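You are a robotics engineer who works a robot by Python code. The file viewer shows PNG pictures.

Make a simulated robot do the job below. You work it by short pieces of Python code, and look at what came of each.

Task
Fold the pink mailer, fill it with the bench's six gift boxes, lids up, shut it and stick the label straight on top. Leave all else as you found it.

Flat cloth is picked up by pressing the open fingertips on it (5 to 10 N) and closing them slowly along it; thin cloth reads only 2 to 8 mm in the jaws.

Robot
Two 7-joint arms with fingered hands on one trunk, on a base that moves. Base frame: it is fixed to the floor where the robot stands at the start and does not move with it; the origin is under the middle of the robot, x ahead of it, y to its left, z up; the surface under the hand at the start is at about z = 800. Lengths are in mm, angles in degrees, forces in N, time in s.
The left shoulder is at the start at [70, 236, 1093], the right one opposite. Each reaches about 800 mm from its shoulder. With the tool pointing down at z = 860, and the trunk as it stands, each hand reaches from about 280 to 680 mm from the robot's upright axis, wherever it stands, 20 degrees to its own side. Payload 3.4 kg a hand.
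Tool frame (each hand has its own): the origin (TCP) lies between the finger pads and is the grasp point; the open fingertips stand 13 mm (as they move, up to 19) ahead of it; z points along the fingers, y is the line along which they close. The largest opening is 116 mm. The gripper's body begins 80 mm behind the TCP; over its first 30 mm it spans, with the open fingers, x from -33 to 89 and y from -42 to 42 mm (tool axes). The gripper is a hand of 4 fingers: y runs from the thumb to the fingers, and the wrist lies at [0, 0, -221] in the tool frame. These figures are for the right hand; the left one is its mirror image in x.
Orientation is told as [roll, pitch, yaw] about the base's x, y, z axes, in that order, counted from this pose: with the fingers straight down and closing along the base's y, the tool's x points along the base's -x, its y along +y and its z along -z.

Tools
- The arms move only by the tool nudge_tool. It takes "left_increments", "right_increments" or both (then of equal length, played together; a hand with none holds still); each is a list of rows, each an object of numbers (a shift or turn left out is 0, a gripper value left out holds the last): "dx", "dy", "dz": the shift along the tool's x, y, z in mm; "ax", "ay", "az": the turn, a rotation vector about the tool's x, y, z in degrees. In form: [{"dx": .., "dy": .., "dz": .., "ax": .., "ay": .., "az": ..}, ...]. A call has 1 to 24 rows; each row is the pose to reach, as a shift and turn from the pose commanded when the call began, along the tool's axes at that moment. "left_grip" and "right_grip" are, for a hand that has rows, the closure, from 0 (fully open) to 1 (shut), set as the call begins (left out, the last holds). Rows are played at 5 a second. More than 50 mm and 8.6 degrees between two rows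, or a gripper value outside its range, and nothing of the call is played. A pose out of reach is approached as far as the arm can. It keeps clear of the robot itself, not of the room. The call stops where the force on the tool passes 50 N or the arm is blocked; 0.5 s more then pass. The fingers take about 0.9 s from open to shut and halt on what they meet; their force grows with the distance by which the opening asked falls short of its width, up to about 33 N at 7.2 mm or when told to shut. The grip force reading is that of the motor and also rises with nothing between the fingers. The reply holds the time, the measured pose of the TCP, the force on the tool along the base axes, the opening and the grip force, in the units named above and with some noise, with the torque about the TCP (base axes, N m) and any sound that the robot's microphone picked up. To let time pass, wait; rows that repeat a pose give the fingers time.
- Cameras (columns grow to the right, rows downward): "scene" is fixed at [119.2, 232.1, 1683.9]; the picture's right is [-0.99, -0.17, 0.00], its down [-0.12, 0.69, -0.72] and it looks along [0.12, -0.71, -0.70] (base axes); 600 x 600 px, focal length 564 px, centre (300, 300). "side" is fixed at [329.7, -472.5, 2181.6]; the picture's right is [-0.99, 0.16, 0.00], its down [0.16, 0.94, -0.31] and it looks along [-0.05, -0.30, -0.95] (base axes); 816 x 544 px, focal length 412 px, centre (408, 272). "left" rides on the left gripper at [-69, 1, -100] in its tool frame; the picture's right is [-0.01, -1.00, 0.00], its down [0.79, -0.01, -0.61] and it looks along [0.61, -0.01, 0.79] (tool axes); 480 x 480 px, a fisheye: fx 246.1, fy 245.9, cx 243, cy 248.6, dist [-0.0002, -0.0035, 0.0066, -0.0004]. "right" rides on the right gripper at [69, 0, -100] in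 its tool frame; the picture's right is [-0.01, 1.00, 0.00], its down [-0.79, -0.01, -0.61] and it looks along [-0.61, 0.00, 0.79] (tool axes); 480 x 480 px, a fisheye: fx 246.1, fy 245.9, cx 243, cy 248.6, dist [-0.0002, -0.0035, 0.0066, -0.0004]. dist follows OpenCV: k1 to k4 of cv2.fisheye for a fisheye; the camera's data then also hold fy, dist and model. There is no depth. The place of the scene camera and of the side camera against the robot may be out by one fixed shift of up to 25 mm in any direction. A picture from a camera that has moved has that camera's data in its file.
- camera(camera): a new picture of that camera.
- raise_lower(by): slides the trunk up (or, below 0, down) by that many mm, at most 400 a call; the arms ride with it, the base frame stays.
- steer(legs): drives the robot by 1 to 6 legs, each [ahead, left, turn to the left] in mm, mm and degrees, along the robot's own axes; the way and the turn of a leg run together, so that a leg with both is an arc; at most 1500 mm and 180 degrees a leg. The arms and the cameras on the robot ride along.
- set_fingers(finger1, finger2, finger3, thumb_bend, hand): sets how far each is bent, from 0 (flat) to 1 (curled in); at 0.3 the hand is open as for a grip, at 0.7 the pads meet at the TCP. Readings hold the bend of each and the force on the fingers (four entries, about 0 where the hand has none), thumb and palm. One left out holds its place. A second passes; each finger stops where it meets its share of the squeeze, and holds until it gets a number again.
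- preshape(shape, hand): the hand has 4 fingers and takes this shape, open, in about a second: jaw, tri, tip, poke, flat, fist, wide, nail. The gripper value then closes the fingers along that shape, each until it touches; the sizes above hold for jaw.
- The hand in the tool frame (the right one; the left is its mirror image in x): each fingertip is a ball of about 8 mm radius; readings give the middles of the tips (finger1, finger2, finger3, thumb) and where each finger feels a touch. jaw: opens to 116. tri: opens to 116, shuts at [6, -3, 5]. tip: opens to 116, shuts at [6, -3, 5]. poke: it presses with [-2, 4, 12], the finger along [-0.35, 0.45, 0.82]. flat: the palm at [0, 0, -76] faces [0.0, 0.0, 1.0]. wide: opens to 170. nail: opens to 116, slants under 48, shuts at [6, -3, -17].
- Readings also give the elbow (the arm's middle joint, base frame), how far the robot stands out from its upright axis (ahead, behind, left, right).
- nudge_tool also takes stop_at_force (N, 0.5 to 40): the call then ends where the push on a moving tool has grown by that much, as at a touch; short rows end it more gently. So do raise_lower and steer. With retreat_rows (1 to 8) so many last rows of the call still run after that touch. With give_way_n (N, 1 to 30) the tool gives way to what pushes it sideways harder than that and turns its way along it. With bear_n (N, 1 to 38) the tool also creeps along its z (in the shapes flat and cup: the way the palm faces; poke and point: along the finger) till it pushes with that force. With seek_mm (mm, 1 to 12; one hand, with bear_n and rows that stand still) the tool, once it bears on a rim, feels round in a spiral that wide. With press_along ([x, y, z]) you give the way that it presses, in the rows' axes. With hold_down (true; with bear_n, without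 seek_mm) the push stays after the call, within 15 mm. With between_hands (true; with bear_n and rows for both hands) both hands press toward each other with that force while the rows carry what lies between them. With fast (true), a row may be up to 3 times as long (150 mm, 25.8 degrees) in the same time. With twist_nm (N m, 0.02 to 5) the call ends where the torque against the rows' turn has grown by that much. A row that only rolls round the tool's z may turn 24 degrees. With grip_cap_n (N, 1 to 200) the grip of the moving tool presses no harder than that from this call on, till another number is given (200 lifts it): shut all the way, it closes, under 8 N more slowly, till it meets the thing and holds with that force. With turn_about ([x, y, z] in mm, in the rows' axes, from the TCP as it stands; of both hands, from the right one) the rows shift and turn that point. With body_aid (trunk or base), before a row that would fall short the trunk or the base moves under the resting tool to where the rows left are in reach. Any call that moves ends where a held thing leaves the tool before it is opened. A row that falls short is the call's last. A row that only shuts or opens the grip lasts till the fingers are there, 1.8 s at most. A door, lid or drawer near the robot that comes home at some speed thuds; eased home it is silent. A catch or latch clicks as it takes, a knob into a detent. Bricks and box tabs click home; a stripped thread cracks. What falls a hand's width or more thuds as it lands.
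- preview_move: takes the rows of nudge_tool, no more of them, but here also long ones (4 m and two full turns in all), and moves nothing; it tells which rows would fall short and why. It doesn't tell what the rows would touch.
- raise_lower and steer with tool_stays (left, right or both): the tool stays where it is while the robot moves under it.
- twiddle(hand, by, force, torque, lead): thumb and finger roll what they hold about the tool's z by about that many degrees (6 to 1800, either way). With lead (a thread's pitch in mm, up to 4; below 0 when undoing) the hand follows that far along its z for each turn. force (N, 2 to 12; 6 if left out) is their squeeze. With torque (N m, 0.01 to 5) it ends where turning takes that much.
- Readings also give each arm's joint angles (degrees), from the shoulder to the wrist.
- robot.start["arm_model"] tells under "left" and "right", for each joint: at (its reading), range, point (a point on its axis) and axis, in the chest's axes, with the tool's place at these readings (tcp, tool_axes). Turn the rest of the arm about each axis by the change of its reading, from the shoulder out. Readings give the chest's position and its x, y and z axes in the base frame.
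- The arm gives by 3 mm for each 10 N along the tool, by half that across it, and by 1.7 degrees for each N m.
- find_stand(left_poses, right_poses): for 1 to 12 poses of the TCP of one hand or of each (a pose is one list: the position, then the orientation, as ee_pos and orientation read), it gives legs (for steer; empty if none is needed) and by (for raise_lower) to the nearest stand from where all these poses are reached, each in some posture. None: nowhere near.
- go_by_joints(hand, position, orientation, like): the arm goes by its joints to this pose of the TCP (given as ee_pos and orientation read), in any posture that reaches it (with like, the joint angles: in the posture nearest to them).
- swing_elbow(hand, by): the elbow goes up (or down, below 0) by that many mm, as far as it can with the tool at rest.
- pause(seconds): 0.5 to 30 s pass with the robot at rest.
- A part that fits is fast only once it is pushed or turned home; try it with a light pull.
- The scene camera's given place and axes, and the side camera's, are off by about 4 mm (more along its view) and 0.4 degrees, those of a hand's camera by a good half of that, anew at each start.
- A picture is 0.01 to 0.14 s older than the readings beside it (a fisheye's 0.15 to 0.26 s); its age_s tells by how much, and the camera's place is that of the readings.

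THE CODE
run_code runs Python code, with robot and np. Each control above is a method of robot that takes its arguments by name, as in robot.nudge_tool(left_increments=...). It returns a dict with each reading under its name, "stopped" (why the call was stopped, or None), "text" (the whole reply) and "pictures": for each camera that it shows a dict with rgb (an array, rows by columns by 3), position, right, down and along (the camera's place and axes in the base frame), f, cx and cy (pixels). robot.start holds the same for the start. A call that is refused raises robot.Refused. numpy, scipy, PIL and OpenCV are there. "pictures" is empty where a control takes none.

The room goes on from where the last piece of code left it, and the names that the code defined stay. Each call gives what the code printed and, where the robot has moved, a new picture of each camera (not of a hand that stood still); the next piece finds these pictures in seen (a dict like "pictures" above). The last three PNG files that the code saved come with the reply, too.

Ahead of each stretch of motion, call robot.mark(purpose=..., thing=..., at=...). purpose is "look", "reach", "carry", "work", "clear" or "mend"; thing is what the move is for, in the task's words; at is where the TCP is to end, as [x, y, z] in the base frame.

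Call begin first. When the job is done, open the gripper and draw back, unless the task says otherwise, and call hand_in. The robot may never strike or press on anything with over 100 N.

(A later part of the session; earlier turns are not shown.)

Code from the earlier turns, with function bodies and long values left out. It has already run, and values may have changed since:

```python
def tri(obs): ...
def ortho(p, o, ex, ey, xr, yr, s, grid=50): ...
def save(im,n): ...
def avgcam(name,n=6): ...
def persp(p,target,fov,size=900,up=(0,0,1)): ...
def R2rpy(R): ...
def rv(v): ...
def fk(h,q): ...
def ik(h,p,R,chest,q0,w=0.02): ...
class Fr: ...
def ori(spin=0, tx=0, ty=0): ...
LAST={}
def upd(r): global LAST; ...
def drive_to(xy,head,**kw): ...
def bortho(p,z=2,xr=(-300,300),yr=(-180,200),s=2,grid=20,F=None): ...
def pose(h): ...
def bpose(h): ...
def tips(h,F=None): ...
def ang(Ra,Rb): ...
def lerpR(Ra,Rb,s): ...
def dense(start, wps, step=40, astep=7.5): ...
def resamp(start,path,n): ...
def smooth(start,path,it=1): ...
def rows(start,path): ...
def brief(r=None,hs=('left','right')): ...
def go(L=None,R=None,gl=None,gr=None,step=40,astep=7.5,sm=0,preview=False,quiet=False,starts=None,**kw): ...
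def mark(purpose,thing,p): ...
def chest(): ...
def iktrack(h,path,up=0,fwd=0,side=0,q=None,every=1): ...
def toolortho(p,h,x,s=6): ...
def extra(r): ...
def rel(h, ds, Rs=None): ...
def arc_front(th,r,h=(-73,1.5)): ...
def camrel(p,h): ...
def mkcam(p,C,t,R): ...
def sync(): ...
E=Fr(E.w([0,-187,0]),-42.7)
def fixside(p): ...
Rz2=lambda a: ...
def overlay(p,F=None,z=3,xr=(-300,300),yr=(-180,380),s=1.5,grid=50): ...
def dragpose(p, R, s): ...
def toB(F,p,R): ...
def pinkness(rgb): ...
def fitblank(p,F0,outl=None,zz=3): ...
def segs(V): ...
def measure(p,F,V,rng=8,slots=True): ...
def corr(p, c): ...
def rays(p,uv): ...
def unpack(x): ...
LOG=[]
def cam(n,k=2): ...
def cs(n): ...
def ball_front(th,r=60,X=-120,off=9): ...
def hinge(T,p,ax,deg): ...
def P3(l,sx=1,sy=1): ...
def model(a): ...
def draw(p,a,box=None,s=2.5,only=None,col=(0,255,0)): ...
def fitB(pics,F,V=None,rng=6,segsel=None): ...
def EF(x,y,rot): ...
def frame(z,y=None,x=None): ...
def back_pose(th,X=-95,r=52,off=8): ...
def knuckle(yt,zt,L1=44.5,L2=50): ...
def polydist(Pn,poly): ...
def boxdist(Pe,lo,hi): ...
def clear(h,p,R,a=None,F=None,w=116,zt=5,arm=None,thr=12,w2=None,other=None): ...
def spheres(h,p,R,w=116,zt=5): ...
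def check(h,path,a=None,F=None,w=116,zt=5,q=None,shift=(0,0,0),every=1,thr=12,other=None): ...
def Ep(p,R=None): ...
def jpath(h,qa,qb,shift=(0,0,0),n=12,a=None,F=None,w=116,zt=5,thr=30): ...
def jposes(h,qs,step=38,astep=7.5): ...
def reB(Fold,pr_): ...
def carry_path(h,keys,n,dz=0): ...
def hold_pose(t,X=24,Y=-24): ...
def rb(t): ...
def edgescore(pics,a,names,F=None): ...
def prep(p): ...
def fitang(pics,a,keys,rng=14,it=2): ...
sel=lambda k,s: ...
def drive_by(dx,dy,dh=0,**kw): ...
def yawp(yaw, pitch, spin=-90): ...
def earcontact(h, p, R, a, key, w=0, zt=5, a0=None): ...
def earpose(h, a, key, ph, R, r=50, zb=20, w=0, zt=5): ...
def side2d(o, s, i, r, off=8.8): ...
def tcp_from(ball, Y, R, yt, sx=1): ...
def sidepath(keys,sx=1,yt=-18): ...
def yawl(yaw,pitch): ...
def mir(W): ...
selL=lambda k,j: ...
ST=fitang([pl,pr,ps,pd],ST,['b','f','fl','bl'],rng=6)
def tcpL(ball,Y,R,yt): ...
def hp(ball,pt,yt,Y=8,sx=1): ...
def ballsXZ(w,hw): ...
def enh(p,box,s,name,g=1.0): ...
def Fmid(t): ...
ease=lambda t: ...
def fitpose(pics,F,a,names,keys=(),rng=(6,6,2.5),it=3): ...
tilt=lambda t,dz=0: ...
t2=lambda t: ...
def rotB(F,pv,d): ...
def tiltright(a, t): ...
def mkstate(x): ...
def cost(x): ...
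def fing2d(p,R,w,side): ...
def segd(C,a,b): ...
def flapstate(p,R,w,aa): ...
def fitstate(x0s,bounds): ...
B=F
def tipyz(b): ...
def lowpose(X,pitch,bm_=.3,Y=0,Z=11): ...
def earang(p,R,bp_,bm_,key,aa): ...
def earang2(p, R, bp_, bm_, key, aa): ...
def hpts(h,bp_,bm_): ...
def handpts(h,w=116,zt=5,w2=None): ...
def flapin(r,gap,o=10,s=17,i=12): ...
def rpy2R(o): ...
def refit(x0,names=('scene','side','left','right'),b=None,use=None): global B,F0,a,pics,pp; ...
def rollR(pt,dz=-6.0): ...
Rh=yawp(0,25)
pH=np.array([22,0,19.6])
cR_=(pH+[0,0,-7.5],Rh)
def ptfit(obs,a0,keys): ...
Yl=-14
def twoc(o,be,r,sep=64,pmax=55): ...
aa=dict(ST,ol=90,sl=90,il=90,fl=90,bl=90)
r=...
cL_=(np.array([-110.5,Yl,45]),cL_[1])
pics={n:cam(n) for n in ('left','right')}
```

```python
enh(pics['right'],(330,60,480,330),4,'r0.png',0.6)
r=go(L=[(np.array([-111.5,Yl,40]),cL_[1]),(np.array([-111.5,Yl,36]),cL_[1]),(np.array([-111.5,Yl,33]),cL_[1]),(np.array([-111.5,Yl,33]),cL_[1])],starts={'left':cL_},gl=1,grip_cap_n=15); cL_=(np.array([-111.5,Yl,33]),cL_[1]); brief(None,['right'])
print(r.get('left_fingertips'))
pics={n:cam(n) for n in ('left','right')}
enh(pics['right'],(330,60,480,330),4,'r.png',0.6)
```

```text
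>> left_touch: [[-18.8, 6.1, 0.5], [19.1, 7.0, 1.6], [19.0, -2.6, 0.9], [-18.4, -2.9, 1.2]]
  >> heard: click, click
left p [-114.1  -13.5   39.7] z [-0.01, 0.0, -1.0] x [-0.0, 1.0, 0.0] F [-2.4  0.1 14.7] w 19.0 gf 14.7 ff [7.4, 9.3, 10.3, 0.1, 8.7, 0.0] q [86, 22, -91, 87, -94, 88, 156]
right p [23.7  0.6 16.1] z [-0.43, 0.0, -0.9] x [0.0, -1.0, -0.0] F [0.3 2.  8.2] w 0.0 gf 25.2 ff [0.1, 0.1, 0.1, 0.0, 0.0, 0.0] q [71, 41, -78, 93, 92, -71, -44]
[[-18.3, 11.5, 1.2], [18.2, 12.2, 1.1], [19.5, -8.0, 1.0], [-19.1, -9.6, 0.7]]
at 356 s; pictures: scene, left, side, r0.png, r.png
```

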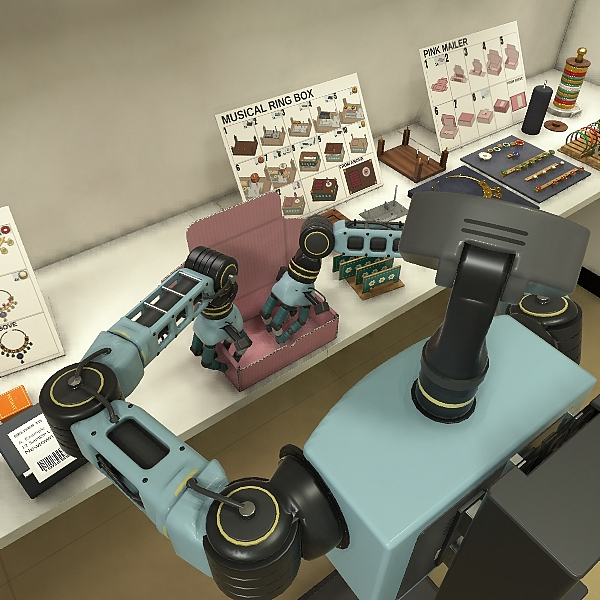

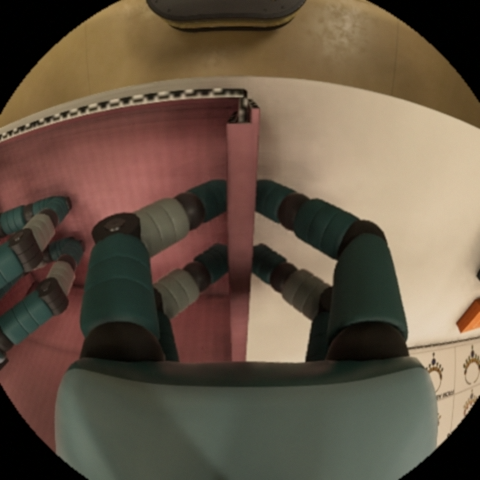

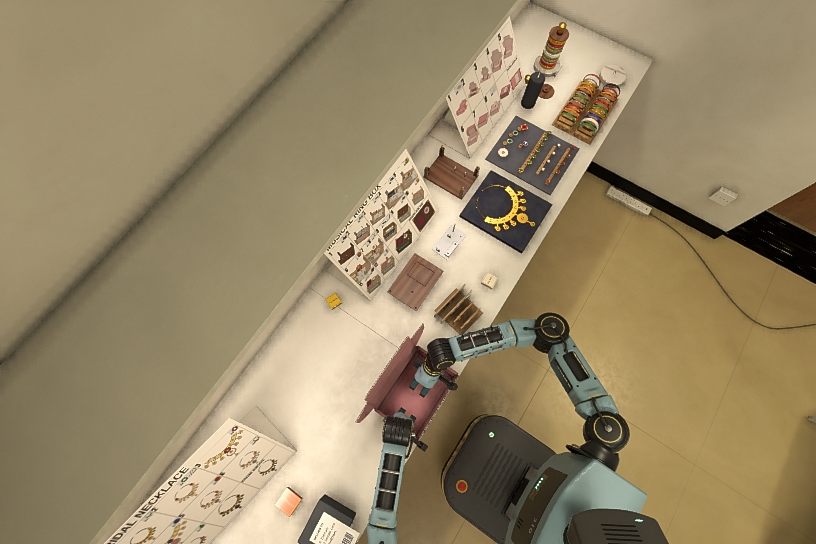

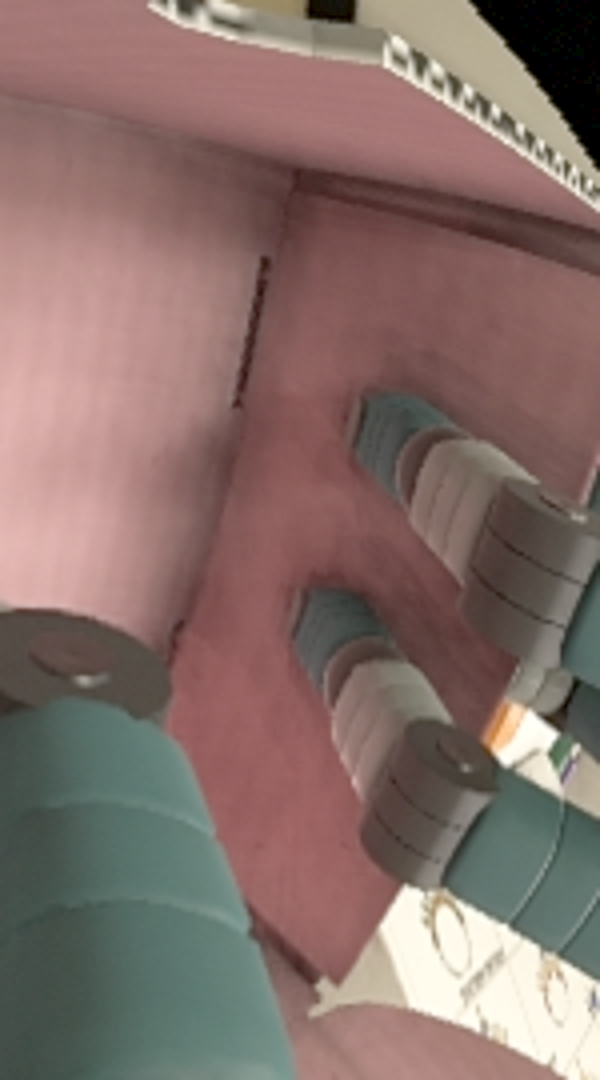

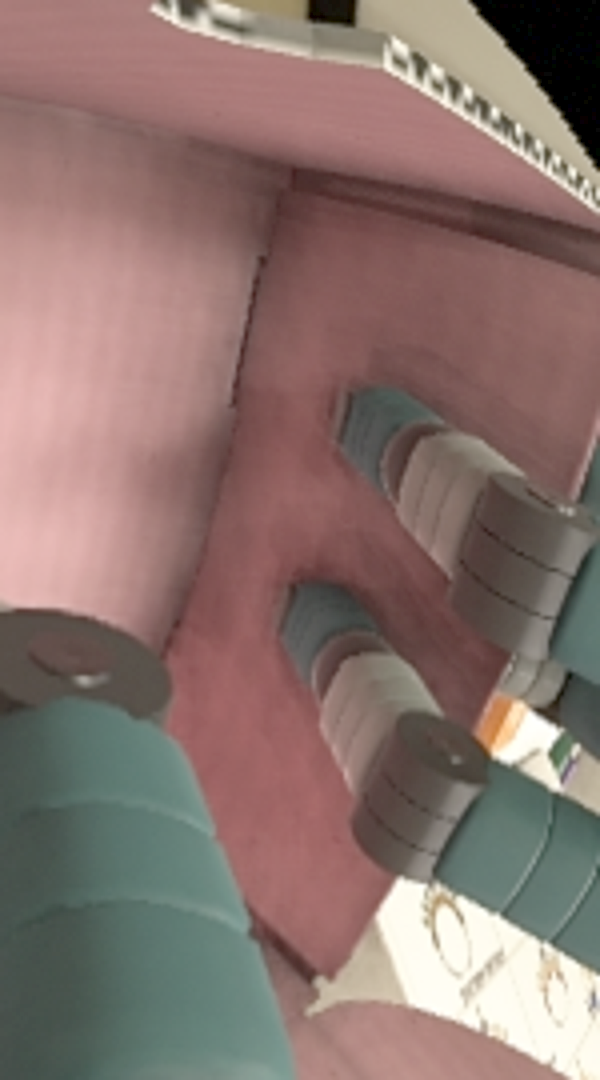

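```python
sc=cam('scene',6); sd=cam('side',6)
enh(sc,(415,15,535,160),7,'card.png',1.2)
def Eortho(p,c,z,h=60,s=4,grid=20): return ortho(p,E.w([0,0,z]),E.R[:,0],E.R[:,1],(c[0]-h,c[0]+h),(c[1]-h,c[1]+h),s,grid)
ims=[Eortho(sd,c,28) for c in ((140,485),(-420,230),(500,80))]
save(np.hstack(ims),'boxes.png')
lf=cam('left',4)
save(persp(lf,E.w([-800,200,0]),70,900),'lp.png')
```

```text
at 356 s; pictures: card.png, boxes.png, lp.png
```

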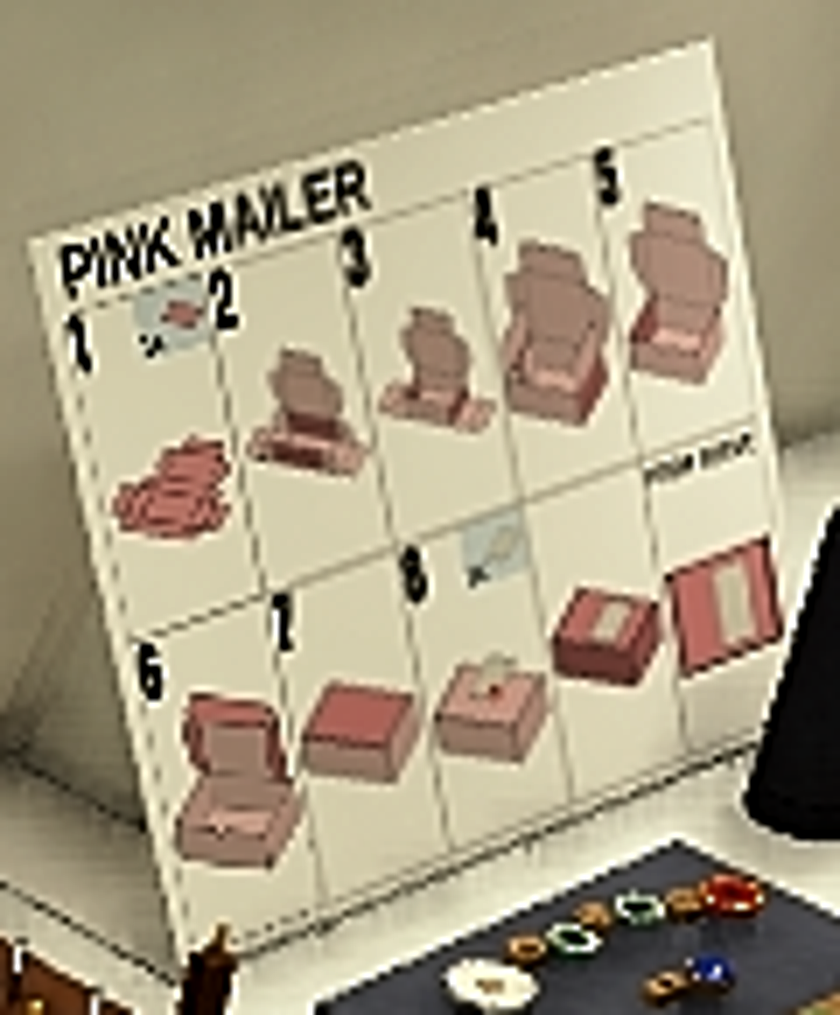

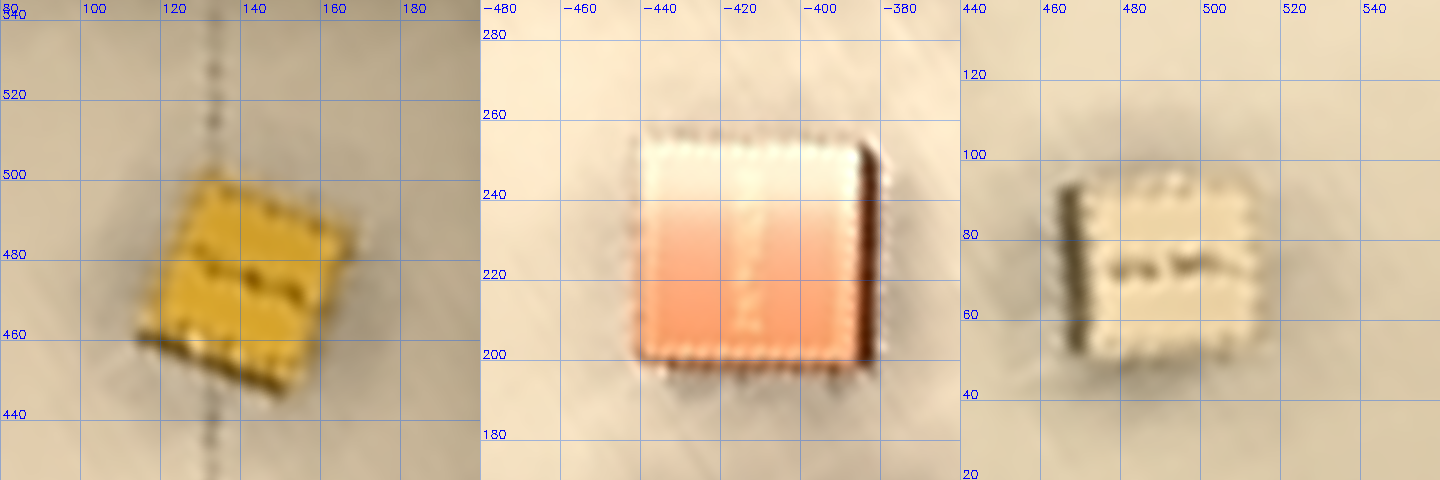

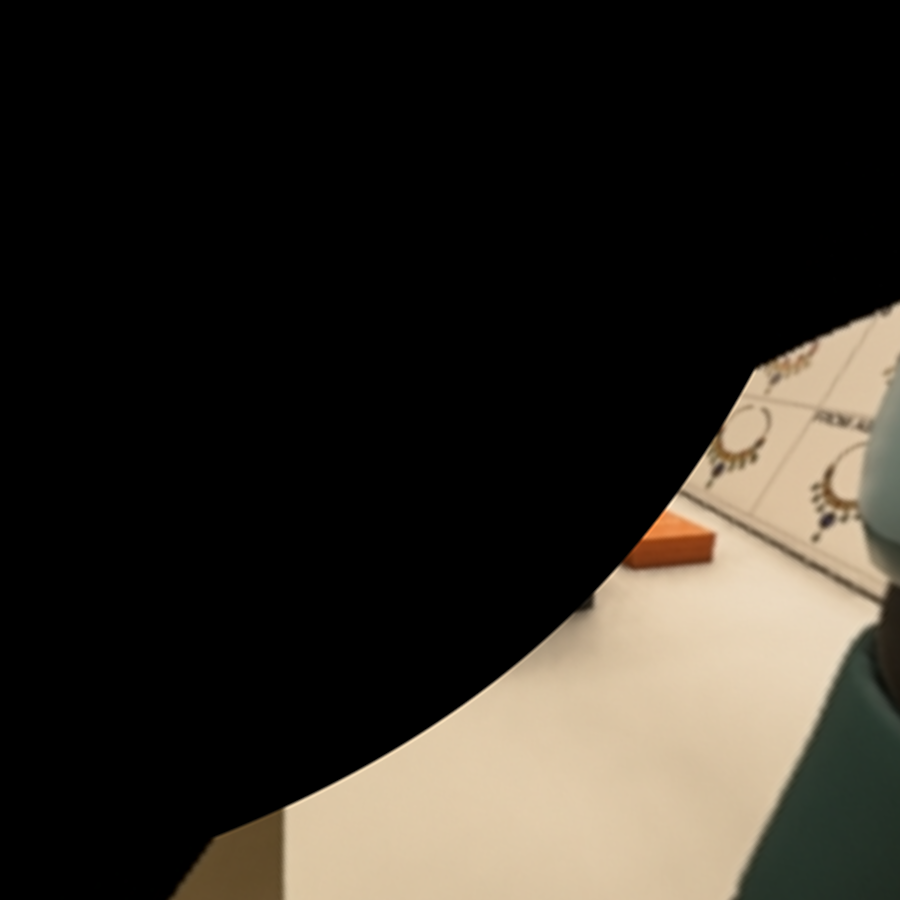

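```python
print({k:v for k,v in LAST.items() if not k.startswith(('left','right')) and k!='text'})
print(robot.start['text'][:3000] if 'text' in robot.start else robot.start.keys())
x_,y_,h_=LAST['robot x, y, heading']; print(E.l([x_,y_,800]))
save(ortho(sd,E.w([0,0,-560]),E.R[:,0],E.R[:,1],(-600,900),(-800,200),0.8,100),'floor.png')
print(len(LOG)); print([(round(t),p['name'],E.l(p['position']).round().astype(int).tolist(),(E.R.T@np.array(p['along'])).round(1).tolist()) for t,p in LOG if p['name'] in('left','right') and (E.R.T@np.array(p['along']))[2]>-0.5][::2])
```

```text
{'stopped': None, 't': 356.0, 'trunk travel left (down, up)': [-601.0, 339.0], 'robot x, y, heading': [-18.5, -121.1, -43.7], 'stands out': [551.0, 263.0, 372.0, 466.0], 'chest position': [-18.9, -121.8, 1092.5], 'chest axes': [[0.7237, -0.6901, -0.0006], [0.6901, 0.7237, 0.0001], [0.0004, -0.0005, 1.0]], 'arm_model': {'left': {'at': [90.35, 9.25, -75.81, 79.41, -92.37, 103.99, -20.03], 'range': [[-66.0, 170.0], [-23.0, 147.0], [-147.0, 147.0], [2.0, 144.0], [-164.0, 164.0], [-115.0, 115.0], [-172.0, 172.0]], 'point': [[68.0, 171.4, -0.1], [68.0, 238.3, -0.3], [149.0, 251.5, 0.3], [342.4, 254.9, 8.9], [401.7, 176.0, 31.6], [470.3, -11.9, 82.3], [470.4, -12.1, 27.3]], 'axis': [[0.0, -1.0, 0.002], [-0.0079, 0.002, 1.0], [-0.987, -0.1607, -0.0075], [0.0471, -0.2439, -0.9687], [-0.3325, 0.9106, -0.2454], [0.9392, 0.3434, 0.0018], [-0.0029, 0.0029, 1.0]], 'slides': [False, False, False, False, False, False, False], 'tcp': [470.9, -12.6, -139.1], 'tool_axes': [[-1.0, -0.0009, -0.0029], [-0.0009, 1.0, -0.0029], [0.0029, -0.0029, -1.0]]}, 'right': {'at': [47.62, 124.81, -61.24, 85.26, 113.31, -84.33, -124.7], 'range': [[-66.0, 170.0], [-23.0, 147.0], [-147.0, 147.0], [2.0, 144.0], [-164.0, 164.0], [-115.0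, 115.0], [-172.0, 172.0]], 'point': [[68.0, -167.0, 0.6], [68.0, -233.9, 0.7], [33.4, -301.2, 32.3], [-23.0, -472.5, 102.5], [42.4, -549.8, 104.7], [211.3, -666.8, 85.1], [211.5, -667.0, 30.1]], 'axis': [[0.0, -1.0, 0.002], [-0.6728, -0.0015, -0.7399], [-0.4224, -0.8202, 0.3858], [0.2975, 0.2766, 0.9138], [0.8184, -0.5668, -0.0949], [-0.5692, -0.8222, 0.0012], [0.0026, -0.0032, -1.0]], 'slides': [False, False, False, False, False, False, False], 'tcp': [211.9, -667.5, -136.3], 'tool_axes': [[-1.0, 0.0, -0.0026], [0.0, 1.0, -0.0032], [0.0026, -0.0032, -1.0]]}}, 'stopped in row 7 (right hand)': "the force on the tool changed by as much as was asked; the commanded pose now lies on the row's line, as far along as the tool got", 'heard': 'click, click', 'stopped in row 6 (right hand)': 'the held thing left the tool; the commanded pose is now the measured one', 'stopped in row 3 (right hand)': 'the held thing left the tool; the commanded pose is now the measured one'}
t: 0.0
left_ee_pos: [474.3, -16.6, 952.4]
left_orientation: [0.1, 0.1, 0.0]
left_force: [-0.4, 0.3, 0.1]
left_torque: [-0.02, 0.0, -0.01]
left_gripper_width: 116.0
left_finger_force: 0.0
left_shape: jaw
left_bend: [0.3, 0.3, 0.3, 0.3]
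left_finger forces: [0.1, 0.0, 0.1, 0.0, 0.0, 0.0]
left_fingertips: [[-18.8, 66.3, 4.9], [19.1, 66.3, 5.1], [19.6, -66.3, 4.6], [-19.0, -66.6, 5.3]]
left_joint angles: [90.3, 9.2, -75.8, 79.4, -92.4, 104.0, -20.0]
left_elbow: [343.0, 252.7, 1102.1]
right_ee_pos: [215.1, -670.6, 953.7]
right_orientation: [0.0, 0.0, 0.0]
right_force: [0.2, 0.3, -1.2]
right_torque: [0.01, -0.02, -0.03]
right_gripper_width: 115.7
right_finger_force: 0.0
right_shape: jaw
right_bend: [0.3, 0.3, 0.3, 0.3]
right_finger forces: [0.1, 0.0, 0.0, 0.0, 0.0, 0.0]
right_fingertips: [[19.0, 65.8, 4.4], [-18.8, 66.6, 5.7], [-18.9, -66.3, 5.0], [19.2, -65.9, 5.1]]
right_joint angles: [47.6, 124.8, -61.2, 85.3, 113.3, -84.3, -124.7]
right_elbow: [-21.5, -474.7, 1196.0]
trunk travel left (down, up): [-600.0, 340.0]
robot x, y, heading: [0.7, -2.5, 0.1]
stands out: [570.0, 263.0, 318.0, 747.0]
chest position: [1.3, -2.5, 1093.5]
chest axes: [[1.0, 0.0, -0.0018], [0.0, 1.0, 0.002], [0.0018, -0.002, 1.0]]
[ -27.  -415.4    0. ]
246
[(94, 'left', [-205, -102, -119], [1.0, 0.0, 0.1]), (123, 'left', [-169, -41, -45], [1.0, 0.0, 0.1]), (221, 'right', [311, -167, 62], [-0.7, 0.6, -0.4]), (290, 'left', [-246, -193, 63], [0.5, 0.7, -0.4]), (298, 'right', [160, -20, 56], [-0.2, 0.9, -0.3]), (300, 'left', [-247, -194, 62], [0.5, 0.7, -0.4]), (303, 'left', [-241, -4, 161], [0.6, 0.6, -0.5]), (303, 'left', [-241, -4, 161], [0.6, 0.6, -0.5]), (332, 'right', [93, 15, 127], [-0.7, 0.6, -0.4])]
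at 356 s; pictures: floor.png
```

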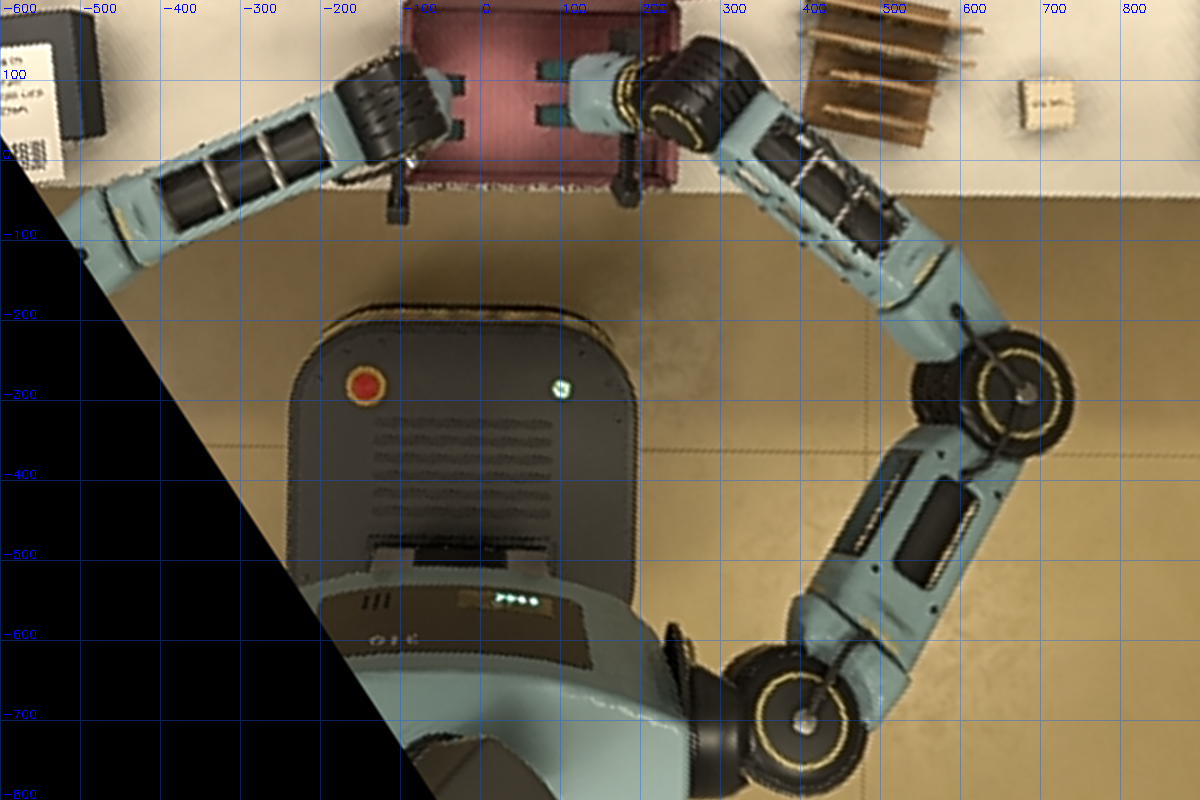

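```python
def logpic(t,name): return min([(abs(tt-t),i) for i,(tt,p) in enumerate(LOG) if p['name']==name])[1]
p1=LOG[logpic(94,'left')][1]; p2=LOG[logpic(221,'right')][1]; p3=LOG[logpic(332,'right')][1]
save(persp(p1,E.w([600,0,-400]),100,900),'a.png')
save(persp(p2,E.w([-600,100,-200]),90,900),'b.png')
save(persp(p2,E.w([-900,200,0]),35,900),'c.png')
```

```text
at 356 s; pictures: a.png, b.png, c.png
```

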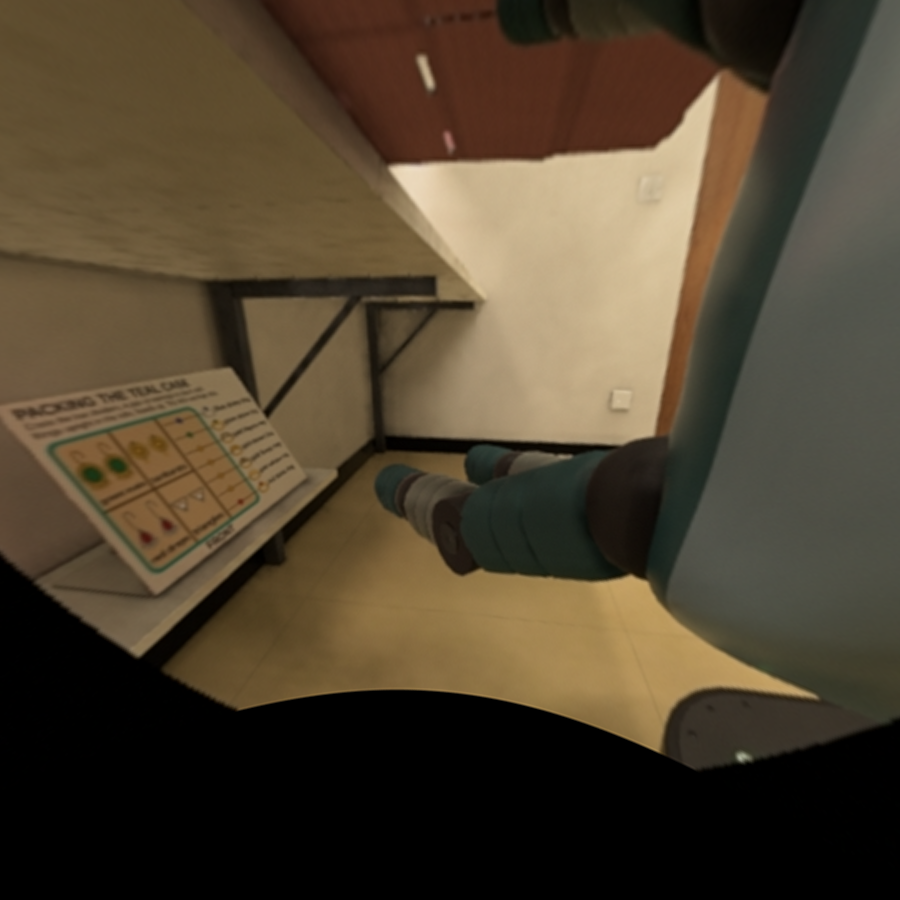

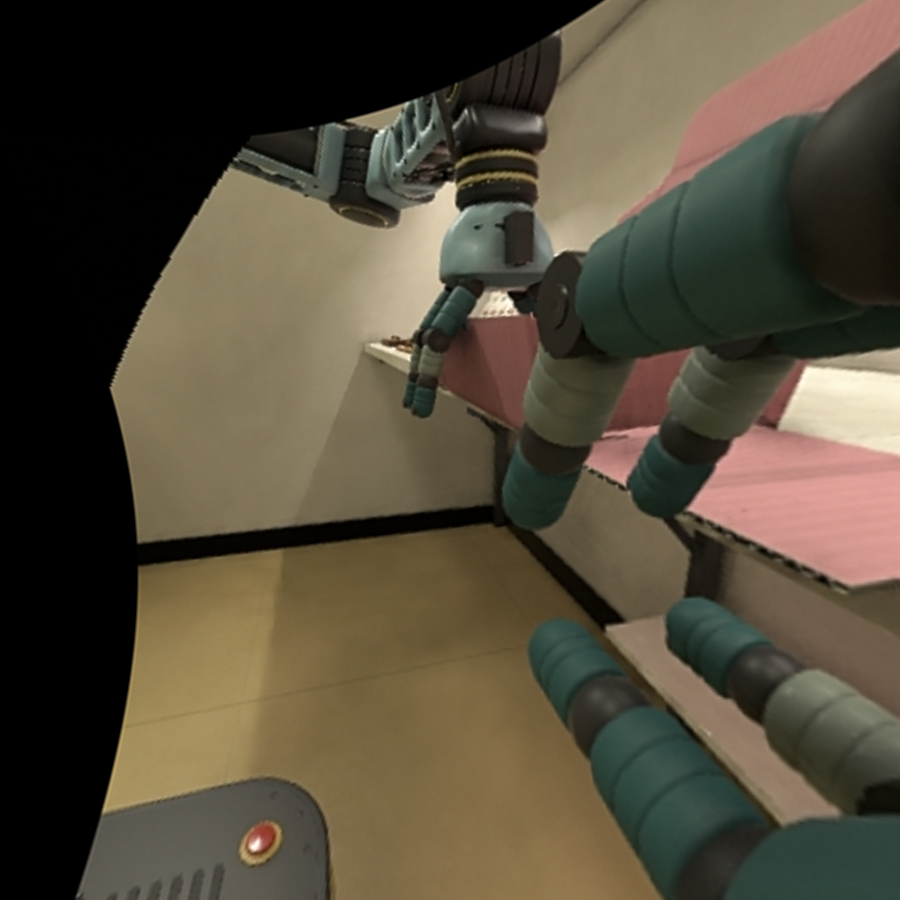

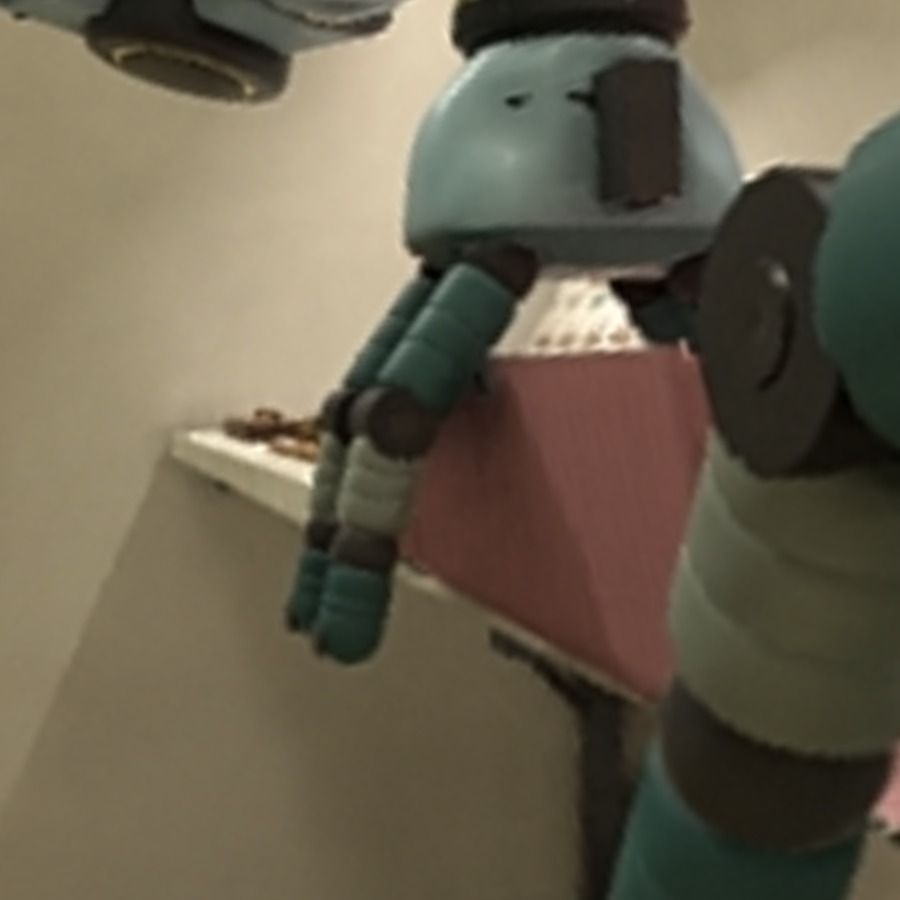

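```python
def EP(x,y,z,R=None):
    p=B.l(E.w([x,y,z])); return p if R is None else (p,B.R.T@E.R@R)
ST.update(ol=90,sl=90,il=90,fl=90,bl=90,f=85.5,b=85); a=dict(ST)
save(np.hstack([ortho(sd,E.w([0,0,30]),E.R[:,0],E.R[:,1],(260,660),(-20,300),1.8,50),ortho(sd,E.w([0,0,1.4]),E.R[:,0],E.R[:,1],(-560,-200),(60,380),1.8,50)]),'o.png')
sL=bpose('left'); sR=bpose('right')
WL=[(np.array([-112,-14,60.]),yawl(0,0)),(np.array([-118,-14,112.]),yawl(0,-2)),EP(-180,75,185,yawl(0,-15)),EP(-300,120,215,yawl(0,-32))]
PL=smooth(cL_,dense(cL_,WL,32,7),1)
WR=[(pH+[2,0,25],Rh),(pH+[14,0,90],yawp(0,20)),EP(230,75,135,yawp(0,12)),EP(420,70,135,yawp(0,2)),EP(493,73,105,yawp(4,0))]
PR=smooth(cR_,dense(cR_,WR,36,7),1); print(len(PL),len(PR))
q=check('left',PL,a,w=70,thr=12,every=3); q=check('right',PR,a,w=60,thr=12,every=3)
```

```text
13 17
0 [-113.  -14.   60.] [88, 21, -89, 87, -92, 90, 155]  {}
3 [-140.  -14.  127.] [95, 23, -87, 87, -88, 100, 154]  {}
6 [-205.  -13.  170.] [101, 28, -87, 88, -87, 109, 150]  {}
9 [-275.    5.  197.] [108, 31, -95, 85, -89, 113, 141]  {}
12 [-347.   31.  215.] [114, 31, -107, 79, -93, 113, 130]  {}
0 [25.  0. 45.] [73, 42, -76, 93, 94, -74, -42]  {'knuck-fr': 8, 'knuck-br': 8, 'knuck-or': 12, 'knuck-sr': 8, 'knuck-ir': 8}
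3 [ 66.  -1. 115.] [82, 45, -74, 95, 97, -87, -41]  {}
6 [154.  -5. 130.] [84, 54, -73, 95, 98, -93, -49]  {}
9 [247.  -7. 135.] [85, 62, -74, 91, 96, -98, -61]  {}
12 [342.  -8. 135.] [87, 67, -75, 84, 91, -101, -74]  {}
15 [422.  -6. 115.] [86, 69, -76, 72, 86, -99, -90]  {}
16 [447.  -4. 105.] [85, 68, -77, 68, 85, -97, -96]  {}
at 356 s; pictures: o.png
```

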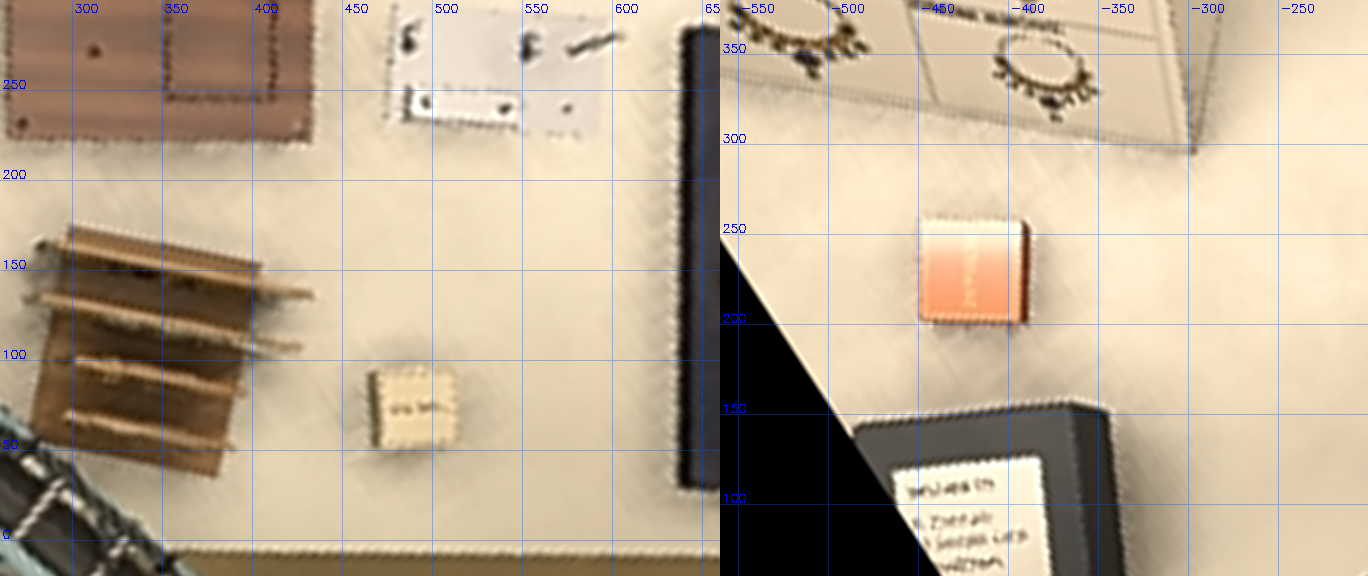

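```python
WL=[(np.array([-112,-14,60.]),yawl(0,0)),(np.array([-118,-14,112.]),yawl(0,-2)),EP(-180,75,180,ori(90,2,13)),EP(-320,140,200,ori(90,6,27))]
PL=smooth(cL_,dense(cL_,WL,32,7),1)
WR=[(pH+[-3,0,25],Rh),(pH+[6,0,90],yawp(0,20)),EP(230,75,135,yawp(0,12)),EP(420,70,135,yawp(0,2)),EP(493,73,100,yawp(4,0))]
PR=smooth(cR_,dense(cR_,WR,36,7),1)
q=check('left',PL,a,w=70,thr=12,every=6)
r=go(L=PL,R=PR,step=48,astep=8.4,starts={'left':cL_,'right':cR_},preview=True)
```

```text
0 [-113.  -14.   60.] [88, 21, -89, 87, -92, 90, 155]  {}
6 [-227.   -9.  177.] [101, 32, -87, 91, -89, 109, 149]  {}
11 [-367.   51.  200.] [106, 39, -95, 82, -103, 110, 127]  {}
17 rows; every row is in reach
left fingertips at the last pose, as now bent (base frame): [[568.0, -275.0, 993.0], [594.0, -302.0, 997.0], [606.0, -289.0, 1006.0], [580.0, -261.0, 1003.0]]
right fingertips at the last pose, as now bent (base frame): [[-23.0, -819.0, 895.0], [5.0, -844.0, 896.0], [-1.0, -851.0, 897.0], [-28.0, -826.0, 896.0]]
at 356 s; pictures: scene, side
```

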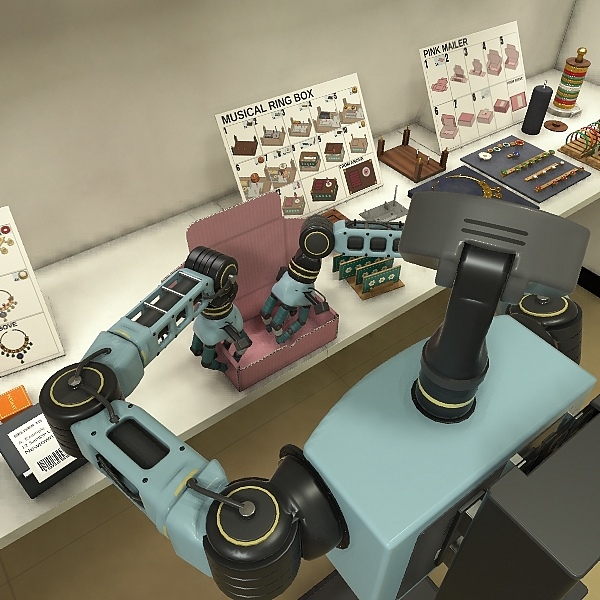

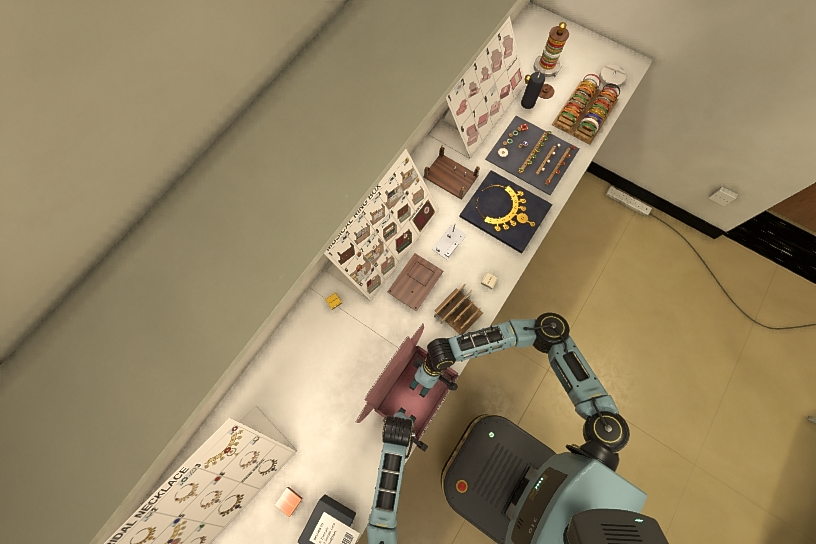

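```python
mark('reach','gift boxes',PL[-1][0])
r=go(L=PL,R=PR,step=48,astep=8.4,starts={'left':cL_,'right':cR_},gl=1-74/116,grip_cap_n=12)
lf=cam('left',6); rt=cam('right',4)
save(persp(lf,E.w([-950,200,0]),60,1000),'lp.png')
```

```text
left p [-367.9   50.2  201.1] z [-0.46, 0.09, -0.88] x [0.03, 1.0, 0.09] F [-0.4 -0.7  0.1] w 72.3 gf 0.0 ff [0.0, 0.0, 0.1, 0.0, 0.0, 0.0] q [116, 38, -110, 84, -95, 103, 129]
right p [448.5  -4.4  99.7] z [-0.0, -0.0, -1.0] x [0.09, -1.0, 0.0] F [-0.4 -0.6 -0.6] w 0.0 gf 12.1 ff [0.0, 0.0, 0.0, 0.1, 0.0, 0.0] q [83, 69, -75, 69, 85, -97, -95]
at 361 s; pictures: scene, right, left, side, lp.png
```

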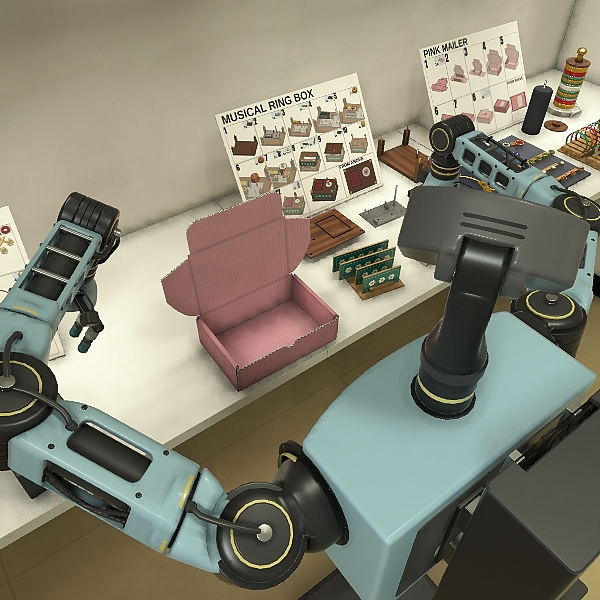

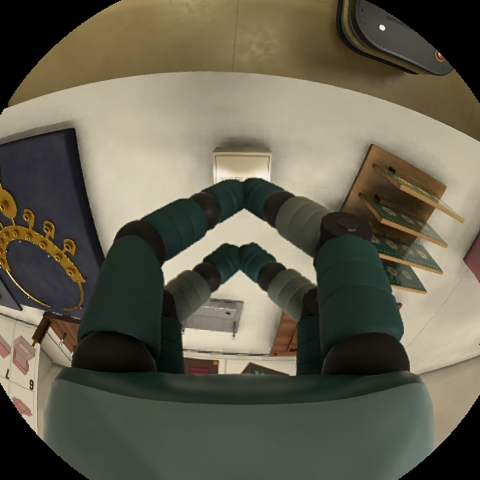

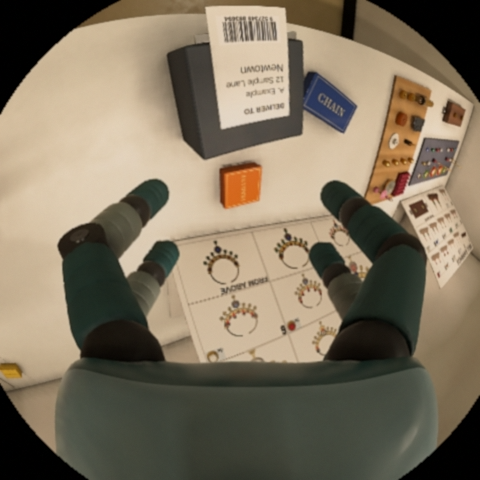

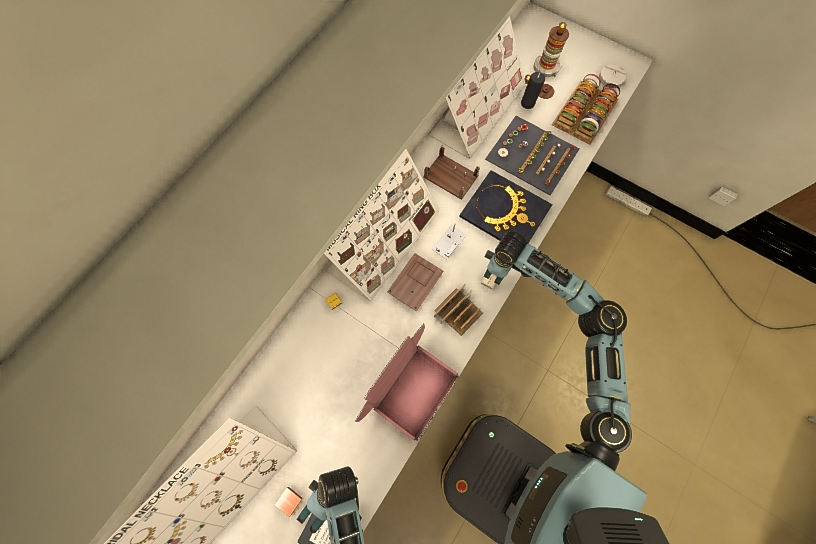

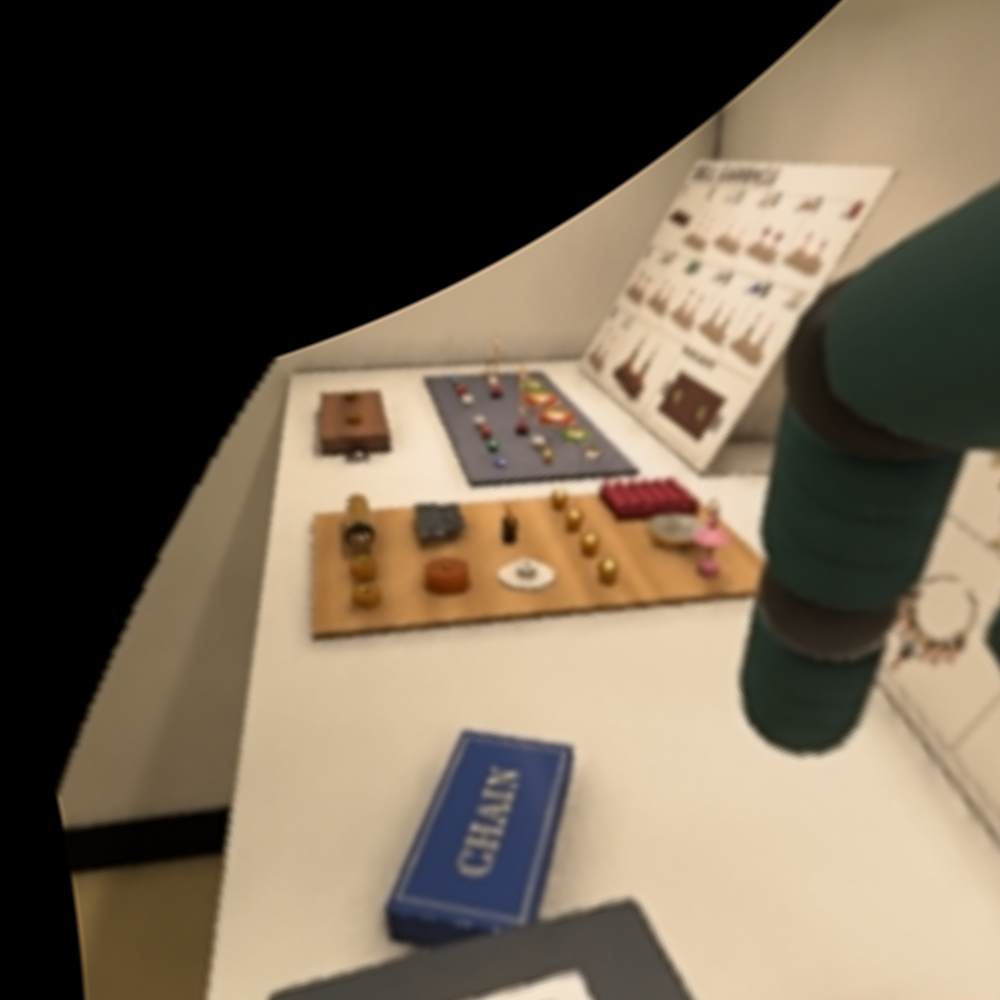

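```python
pA=LOG[logpic(341,'left')][1]; pB=LOG[logpic(353,'right')][1]
save(np.hstack([persp(pA,E.w([-750,330,0]),30,700),persp(pB,E.w([-750,330,0]),30,700)]),'a.png')
enh(lf,(280,50,480,330),4,'b.png')
save(ortho(lf,E.w([0,0,15]),E.R[:,0],E.R[:,1],(-1500,-250),(-40,560),1.1,100),'c.png')
```

```text
at 361 s; pictures: a.png, b.png, c.png
```

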